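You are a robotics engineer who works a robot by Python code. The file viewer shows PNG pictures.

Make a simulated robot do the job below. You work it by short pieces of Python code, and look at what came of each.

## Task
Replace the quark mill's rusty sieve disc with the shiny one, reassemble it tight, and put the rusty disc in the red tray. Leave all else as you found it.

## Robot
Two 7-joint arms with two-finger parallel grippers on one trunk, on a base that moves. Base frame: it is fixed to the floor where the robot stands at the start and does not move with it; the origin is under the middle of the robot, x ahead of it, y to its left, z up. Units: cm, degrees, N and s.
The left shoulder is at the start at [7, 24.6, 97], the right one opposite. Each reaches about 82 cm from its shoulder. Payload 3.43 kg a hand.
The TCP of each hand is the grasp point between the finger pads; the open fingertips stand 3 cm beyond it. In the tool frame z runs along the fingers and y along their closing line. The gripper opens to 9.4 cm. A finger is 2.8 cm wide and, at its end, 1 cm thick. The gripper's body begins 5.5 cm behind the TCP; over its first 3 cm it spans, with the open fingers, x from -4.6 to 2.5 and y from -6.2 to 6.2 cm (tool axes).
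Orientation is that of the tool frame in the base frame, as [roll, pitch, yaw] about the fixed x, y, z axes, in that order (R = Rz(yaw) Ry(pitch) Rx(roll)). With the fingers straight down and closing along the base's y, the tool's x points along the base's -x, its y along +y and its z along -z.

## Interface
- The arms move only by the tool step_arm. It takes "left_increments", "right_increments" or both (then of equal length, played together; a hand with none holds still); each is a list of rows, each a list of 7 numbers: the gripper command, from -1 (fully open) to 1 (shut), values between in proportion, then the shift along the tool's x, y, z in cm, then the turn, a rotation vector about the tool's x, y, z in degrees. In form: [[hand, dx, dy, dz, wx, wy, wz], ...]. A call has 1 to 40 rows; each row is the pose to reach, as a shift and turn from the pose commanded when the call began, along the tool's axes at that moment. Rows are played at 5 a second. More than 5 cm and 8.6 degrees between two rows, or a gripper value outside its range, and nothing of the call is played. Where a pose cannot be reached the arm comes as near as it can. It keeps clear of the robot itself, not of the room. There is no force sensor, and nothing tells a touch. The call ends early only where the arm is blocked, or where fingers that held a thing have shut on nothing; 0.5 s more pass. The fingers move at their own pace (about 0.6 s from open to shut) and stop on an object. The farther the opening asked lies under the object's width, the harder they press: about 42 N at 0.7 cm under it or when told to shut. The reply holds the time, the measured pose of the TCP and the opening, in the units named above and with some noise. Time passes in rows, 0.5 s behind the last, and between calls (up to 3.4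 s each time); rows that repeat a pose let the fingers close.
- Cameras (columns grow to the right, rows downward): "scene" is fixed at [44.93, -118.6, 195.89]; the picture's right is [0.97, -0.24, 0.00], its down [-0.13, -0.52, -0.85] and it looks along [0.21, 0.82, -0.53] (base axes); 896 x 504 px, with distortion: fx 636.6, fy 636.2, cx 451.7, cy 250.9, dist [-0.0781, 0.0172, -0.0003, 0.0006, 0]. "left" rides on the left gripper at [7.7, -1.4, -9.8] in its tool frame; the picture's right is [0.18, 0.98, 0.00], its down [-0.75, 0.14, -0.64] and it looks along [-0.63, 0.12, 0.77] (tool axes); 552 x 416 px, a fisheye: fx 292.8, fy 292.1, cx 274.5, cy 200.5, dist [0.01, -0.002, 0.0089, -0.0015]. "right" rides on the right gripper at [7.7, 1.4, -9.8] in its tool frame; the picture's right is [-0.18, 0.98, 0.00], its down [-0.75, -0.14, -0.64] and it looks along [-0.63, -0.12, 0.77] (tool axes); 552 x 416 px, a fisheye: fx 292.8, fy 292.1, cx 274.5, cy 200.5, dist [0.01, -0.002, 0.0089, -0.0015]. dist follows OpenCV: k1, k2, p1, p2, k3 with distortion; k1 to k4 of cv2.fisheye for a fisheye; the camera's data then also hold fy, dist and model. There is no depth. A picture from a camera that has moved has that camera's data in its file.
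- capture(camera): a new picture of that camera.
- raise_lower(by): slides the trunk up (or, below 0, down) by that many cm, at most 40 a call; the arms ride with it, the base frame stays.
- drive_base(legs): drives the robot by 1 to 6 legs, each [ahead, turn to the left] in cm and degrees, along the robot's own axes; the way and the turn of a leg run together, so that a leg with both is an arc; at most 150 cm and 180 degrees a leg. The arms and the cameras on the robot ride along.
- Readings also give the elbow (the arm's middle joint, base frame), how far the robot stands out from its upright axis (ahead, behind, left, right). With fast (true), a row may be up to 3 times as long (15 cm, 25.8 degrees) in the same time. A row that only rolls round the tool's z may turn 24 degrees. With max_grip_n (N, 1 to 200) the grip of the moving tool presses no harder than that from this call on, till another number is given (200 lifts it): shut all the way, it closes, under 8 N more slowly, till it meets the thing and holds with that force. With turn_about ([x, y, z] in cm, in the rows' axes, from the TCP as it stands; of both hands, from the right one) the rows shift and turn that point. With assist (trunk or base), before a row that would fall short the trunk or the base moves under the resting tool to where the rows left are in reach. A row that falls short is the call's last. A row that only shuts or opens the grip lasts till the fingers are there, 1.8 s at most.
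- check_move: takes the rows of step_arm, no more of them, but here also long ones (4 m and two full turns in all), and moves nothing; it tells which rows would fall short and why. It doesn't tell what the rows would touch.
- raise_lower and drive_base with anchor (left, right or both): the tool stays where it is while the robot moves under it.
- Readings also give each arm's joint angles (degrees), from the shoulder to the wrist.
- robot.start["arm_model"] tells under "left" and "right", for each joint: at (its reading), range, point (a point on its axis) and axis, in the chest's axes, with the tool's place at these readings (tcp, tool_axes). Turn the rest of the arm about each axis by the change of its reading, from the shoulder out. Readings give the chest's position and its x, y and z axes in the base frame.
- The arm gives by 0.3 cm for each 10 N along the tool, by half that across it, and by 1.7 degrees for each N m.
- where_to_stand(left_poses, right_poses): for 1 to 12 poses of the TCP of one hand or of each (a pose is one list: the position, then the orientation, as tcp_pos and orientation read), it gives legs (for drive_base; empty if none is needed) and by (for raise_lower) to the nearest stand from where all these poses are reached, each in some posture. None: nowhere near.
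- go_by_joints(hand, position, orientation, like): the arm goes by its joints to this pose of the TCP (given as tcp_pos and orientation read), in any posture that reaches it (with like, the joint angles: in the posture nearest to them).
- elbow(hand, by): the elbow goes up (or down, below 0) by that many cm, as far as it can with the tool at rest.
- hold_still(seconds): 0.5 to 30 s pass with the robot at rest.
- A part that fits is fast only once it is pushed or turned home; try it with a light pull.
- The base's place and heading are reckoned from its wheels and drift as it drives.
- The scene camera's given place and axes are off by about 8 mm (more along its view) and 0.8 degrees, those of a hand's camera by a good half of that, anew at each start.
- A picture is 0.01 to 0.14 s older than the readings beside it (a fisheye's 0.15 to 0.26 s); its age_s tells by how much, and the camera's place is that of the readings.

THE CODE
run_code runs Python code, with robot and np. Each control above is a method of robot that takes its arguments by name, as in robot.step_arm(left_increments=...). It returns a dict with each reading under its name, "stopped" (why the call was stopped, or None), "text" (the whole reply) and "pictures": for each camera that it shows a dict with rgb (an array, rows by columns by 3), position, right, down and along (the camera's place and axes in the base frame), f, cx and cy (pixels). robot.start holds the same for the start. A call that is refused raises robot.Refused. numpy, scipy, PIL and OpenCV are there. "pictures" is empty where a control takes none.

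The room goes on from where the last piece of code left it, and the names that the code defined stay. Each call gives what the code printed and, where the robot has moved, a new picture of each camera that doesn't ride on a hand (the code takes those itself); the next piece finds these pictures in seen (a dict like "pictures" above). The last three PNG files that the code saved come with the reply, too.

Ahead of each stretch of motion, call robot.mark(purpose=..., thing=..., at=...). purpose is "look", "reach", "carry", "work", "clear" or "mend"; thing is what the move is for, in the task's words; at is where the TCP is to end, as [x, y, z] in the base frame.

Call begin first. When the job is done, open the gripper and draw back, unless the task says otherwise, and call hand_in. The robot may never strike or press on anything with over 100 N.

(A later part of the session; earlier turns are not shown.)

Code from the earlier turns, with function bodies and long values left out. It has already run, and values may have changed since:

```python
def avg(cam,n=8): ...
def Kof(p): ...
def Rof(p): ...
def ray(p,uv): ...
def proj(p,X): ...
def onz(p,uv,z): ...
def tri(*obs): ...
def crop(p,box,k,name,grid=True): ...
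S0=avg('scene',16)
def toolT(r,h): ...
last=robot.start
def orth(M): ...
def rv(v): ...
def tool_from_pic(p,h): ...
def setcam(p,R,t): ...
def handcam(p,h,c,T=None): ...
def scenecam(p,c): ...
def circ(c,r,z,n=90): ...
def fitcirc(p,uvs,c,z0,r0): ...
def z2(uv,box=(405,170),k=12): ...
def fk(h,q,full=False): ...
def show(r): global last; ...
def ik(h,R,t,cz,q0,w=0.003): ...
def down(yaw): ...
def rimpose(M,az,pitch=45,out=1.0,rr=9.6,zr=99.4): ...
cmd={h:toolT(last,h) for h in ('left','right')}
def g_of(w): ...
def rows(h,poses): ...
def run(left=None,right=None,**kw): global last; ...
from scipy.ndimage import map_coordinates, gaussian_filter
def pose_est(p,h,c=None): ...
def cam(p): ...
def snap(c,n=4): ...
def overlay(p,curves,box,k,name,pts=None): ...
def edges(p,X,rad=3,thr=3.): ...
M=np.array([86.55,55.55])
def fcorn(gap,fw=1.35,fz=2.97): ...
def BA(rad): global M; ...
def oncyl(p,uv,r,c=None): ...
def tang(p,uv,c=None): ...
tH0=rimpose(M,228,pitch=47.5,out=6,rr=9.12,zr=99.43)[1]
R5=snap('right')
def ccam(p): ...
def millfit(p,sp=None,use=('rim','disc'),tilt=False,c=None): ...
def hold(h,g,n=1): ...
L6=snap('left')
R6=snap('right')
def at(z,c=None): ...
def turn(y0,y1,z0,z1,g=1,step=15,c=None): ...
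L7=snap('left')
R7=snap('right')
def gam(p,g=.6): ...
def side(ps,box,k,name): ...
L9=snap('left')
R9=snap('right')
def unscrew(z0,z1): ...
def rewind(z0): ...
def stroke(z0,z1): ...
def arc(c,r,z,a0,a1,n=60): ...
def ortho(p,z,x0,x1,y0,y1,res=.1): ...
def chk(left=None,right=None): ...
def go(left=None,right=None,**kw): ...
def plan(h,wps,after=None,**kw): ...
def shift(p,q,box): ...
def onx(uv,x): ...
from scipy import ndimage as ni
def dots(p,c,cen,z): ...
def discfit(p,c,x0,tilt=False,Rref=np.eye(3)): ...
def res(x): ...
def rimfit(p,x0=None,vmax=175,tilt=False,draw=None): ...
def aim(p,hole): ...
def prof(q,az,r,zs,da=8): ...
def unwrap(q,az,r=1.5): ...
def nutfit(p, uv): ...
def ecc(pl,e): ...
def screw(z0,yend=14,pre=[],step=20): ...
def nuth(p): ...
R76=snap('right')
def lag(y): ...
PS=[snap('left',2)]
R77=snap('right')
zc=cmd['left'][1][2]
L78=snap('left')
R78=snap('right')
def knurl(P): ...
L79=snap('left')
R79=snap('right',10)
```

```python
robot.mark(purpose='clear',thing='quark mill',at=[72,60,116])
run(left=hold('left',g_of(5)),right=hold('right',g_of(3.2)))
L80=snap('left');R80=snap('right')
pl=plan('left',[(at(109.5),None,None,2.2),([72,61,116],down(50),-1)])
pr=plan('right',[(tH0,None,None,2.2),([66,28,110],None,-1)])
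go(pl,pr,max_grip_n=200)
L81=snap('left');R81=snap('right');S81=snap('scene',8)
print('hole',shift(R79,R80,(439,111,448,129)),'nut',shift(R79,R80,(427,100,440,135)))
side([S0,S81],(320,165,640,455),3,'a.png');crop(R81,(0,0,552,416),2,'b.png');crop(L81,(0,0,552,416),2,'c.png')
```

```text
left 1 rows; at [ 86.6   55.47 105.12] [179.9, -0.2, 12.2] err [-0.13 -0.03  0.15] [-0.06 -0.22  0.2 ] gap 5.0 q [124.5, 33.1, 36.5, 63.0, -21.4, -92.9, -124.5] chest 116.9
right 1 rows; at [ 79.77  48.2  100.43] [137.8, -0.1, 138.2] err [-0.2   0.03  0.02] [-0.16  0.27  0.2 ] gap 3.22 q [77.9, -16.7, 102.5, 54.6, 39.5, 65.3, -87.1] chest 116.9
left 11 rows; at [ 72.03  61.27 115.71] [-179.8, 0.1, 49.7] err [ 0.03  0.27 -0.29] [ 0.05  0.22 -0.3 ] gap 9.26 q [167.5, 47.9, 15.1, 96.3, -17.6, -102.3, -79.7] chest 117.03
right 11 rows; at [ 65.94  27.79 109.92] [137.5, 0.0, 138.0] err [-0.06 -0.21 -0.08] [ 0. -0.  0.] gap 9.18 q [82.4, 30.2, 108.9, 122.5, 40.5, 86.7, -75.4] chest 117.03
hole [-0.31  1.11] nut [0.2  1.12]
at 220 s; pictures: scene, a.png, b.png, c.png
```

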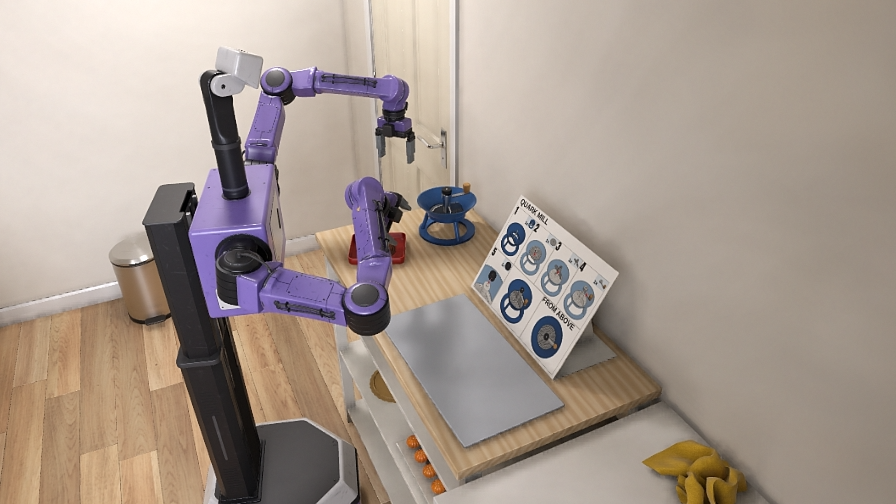

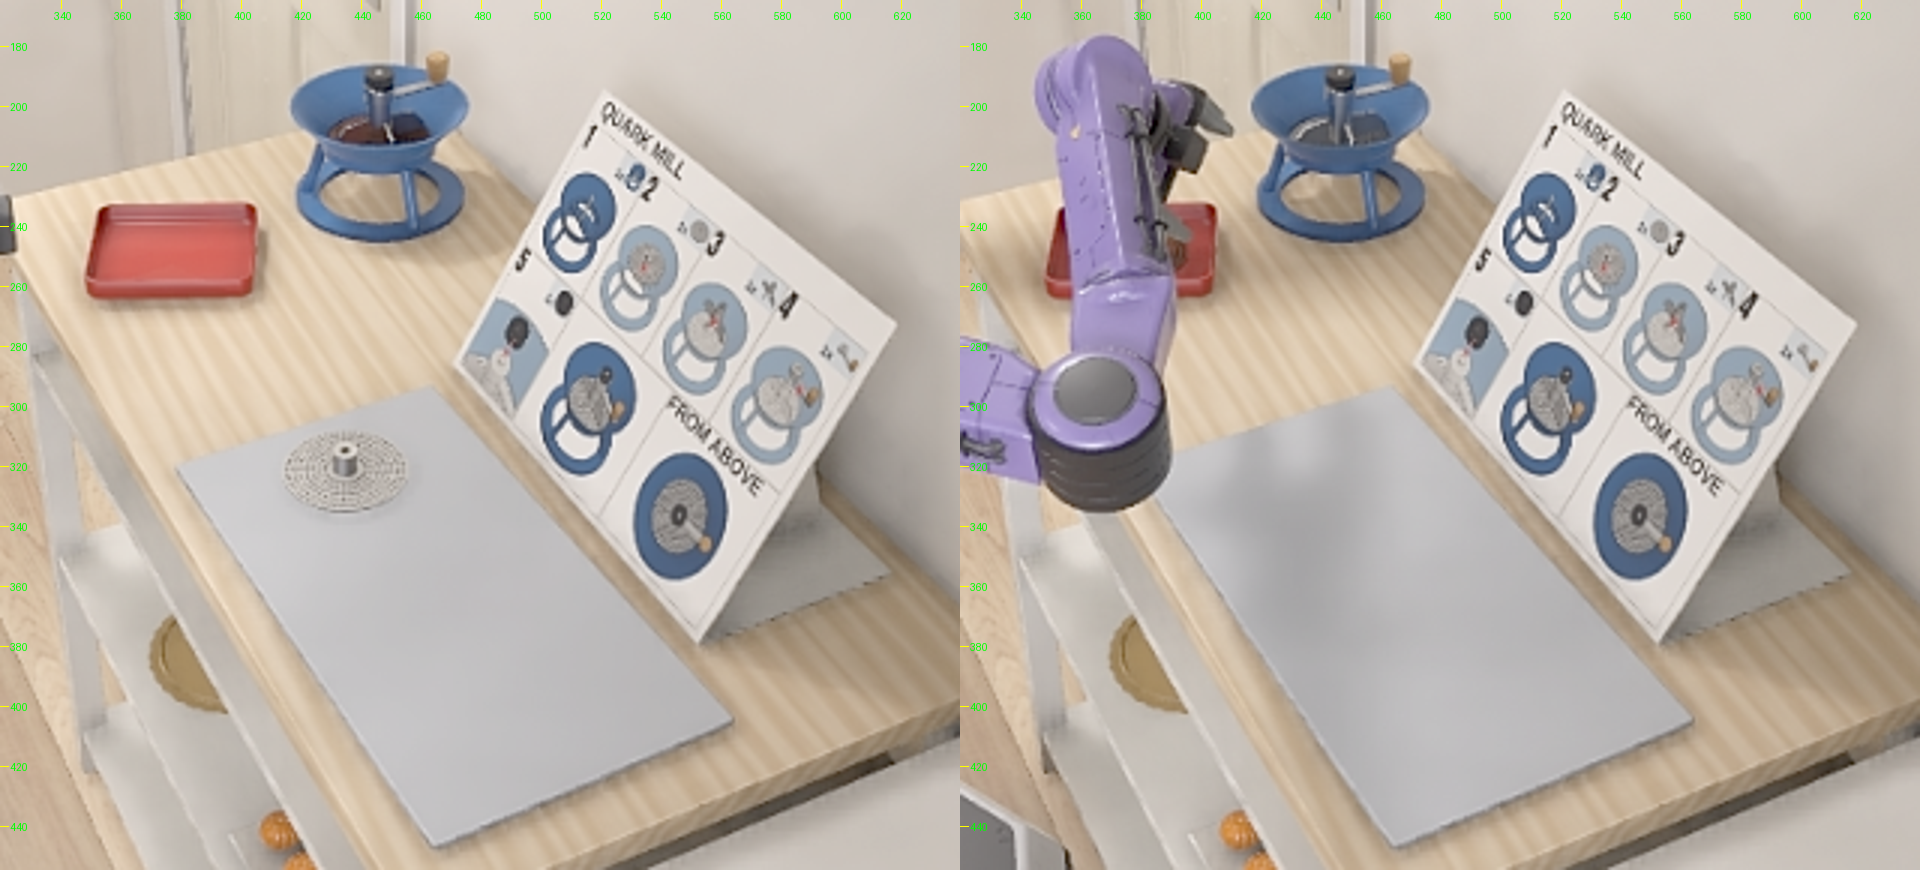

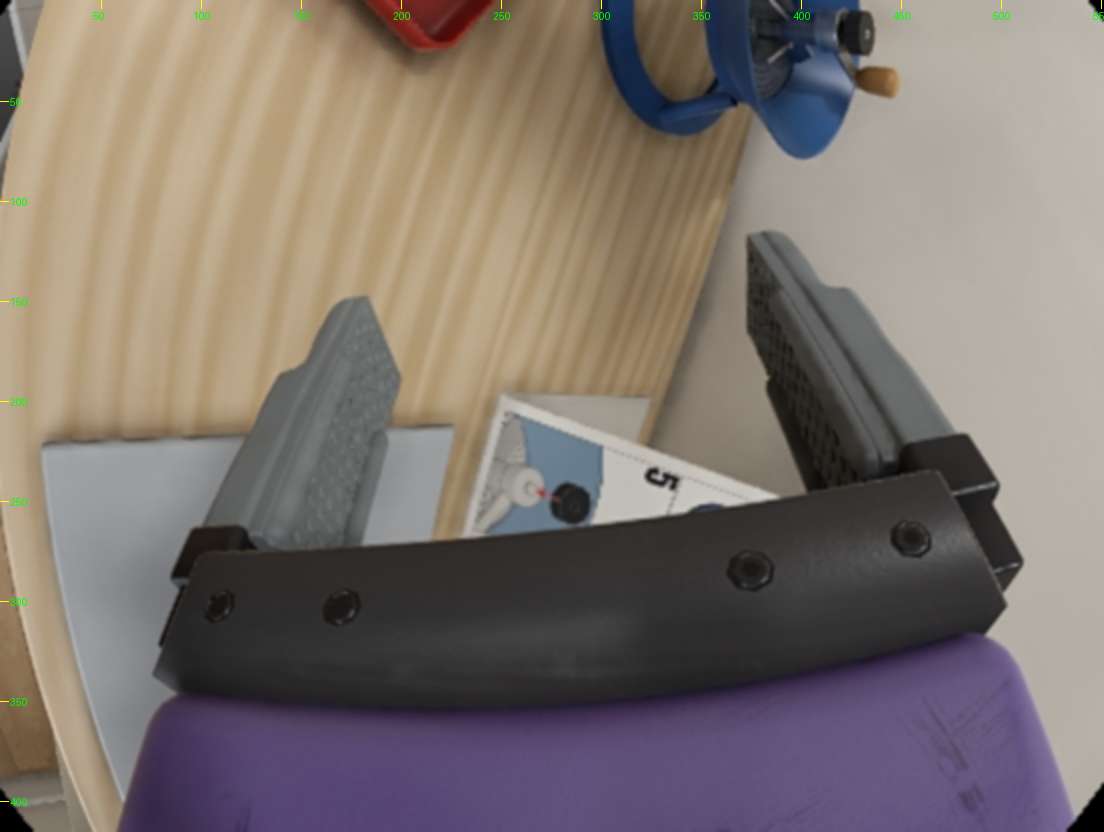

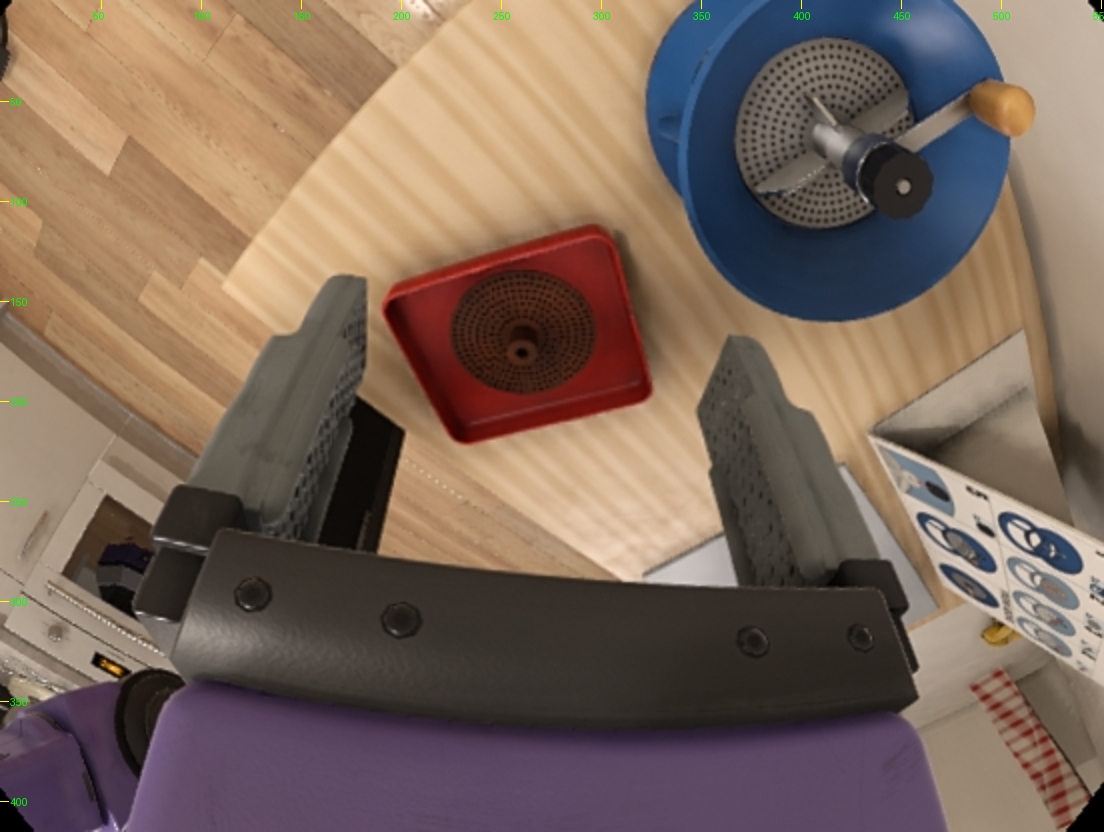

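```python
for ref,n in ((R5,'R5'),(R6,'R6')):
    o=-2 if n=='R5' else 0
    print(n,'hole',shift(ref,R80,(440+o,110,449+o,128)),'nut edge',shift(ref,R80,(428+o,100,441+o,135)),'far edge',shift(ref,R80,(448+o,95,458+o,118)),'crank',shift(ref,R80,(400+o,92,415+o,130)),'knob',shift(ref,R80,(455+o,116,475+o,140)))
side([R5,R80],(395,75,475,160),9,'a.png');side([L6,L79,L80],(235,140,310,225),7,'b.png')
print(knurl(L79)[0],knurl(L80)[0])
```

```text
R5 hole [1.62 3.23] nut edge [1.64 4.23] far edge [1.68 2.45] crank [2.05 3.13] knob [0.28 6.1 ]
R6 hole [-0.9   2.41] nut edge [-0.99  2.83] far edge [-0.99  2.53] crank [-0.73  3.2 ] knob [-1.83  5.39]
(12, 0.045, 7.9) (12, 0.047, 10.0)
at 220 s; pictures: a.png, b.png
```

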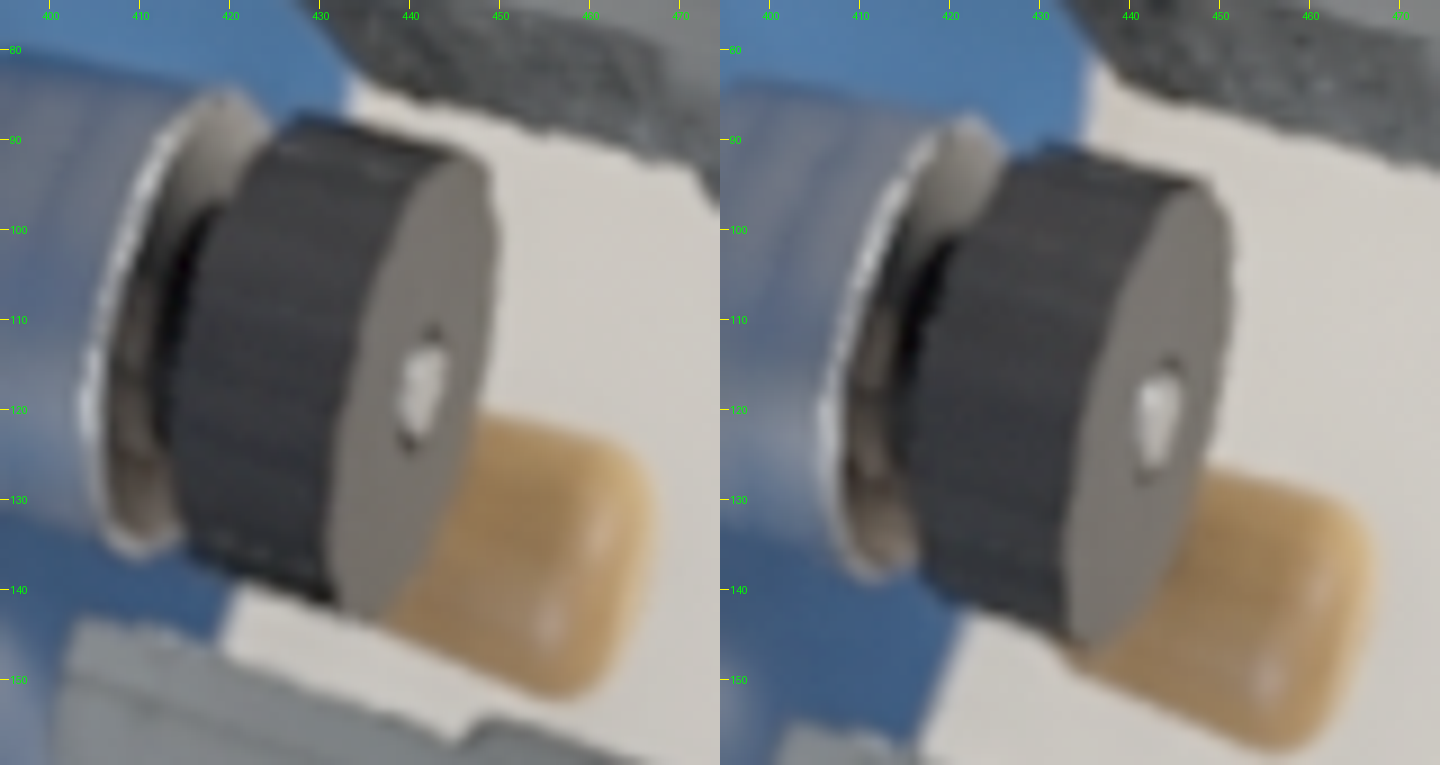

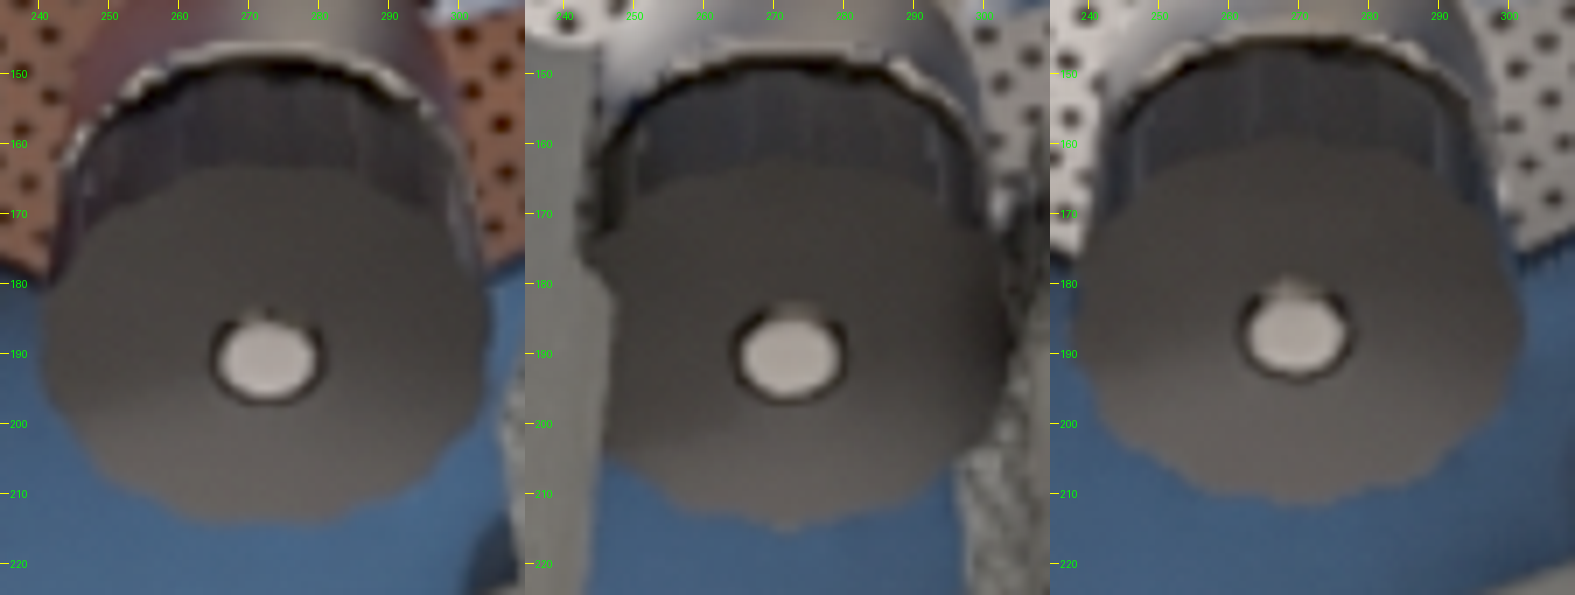

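Request:
hand_in()

```text
Handed in.
```

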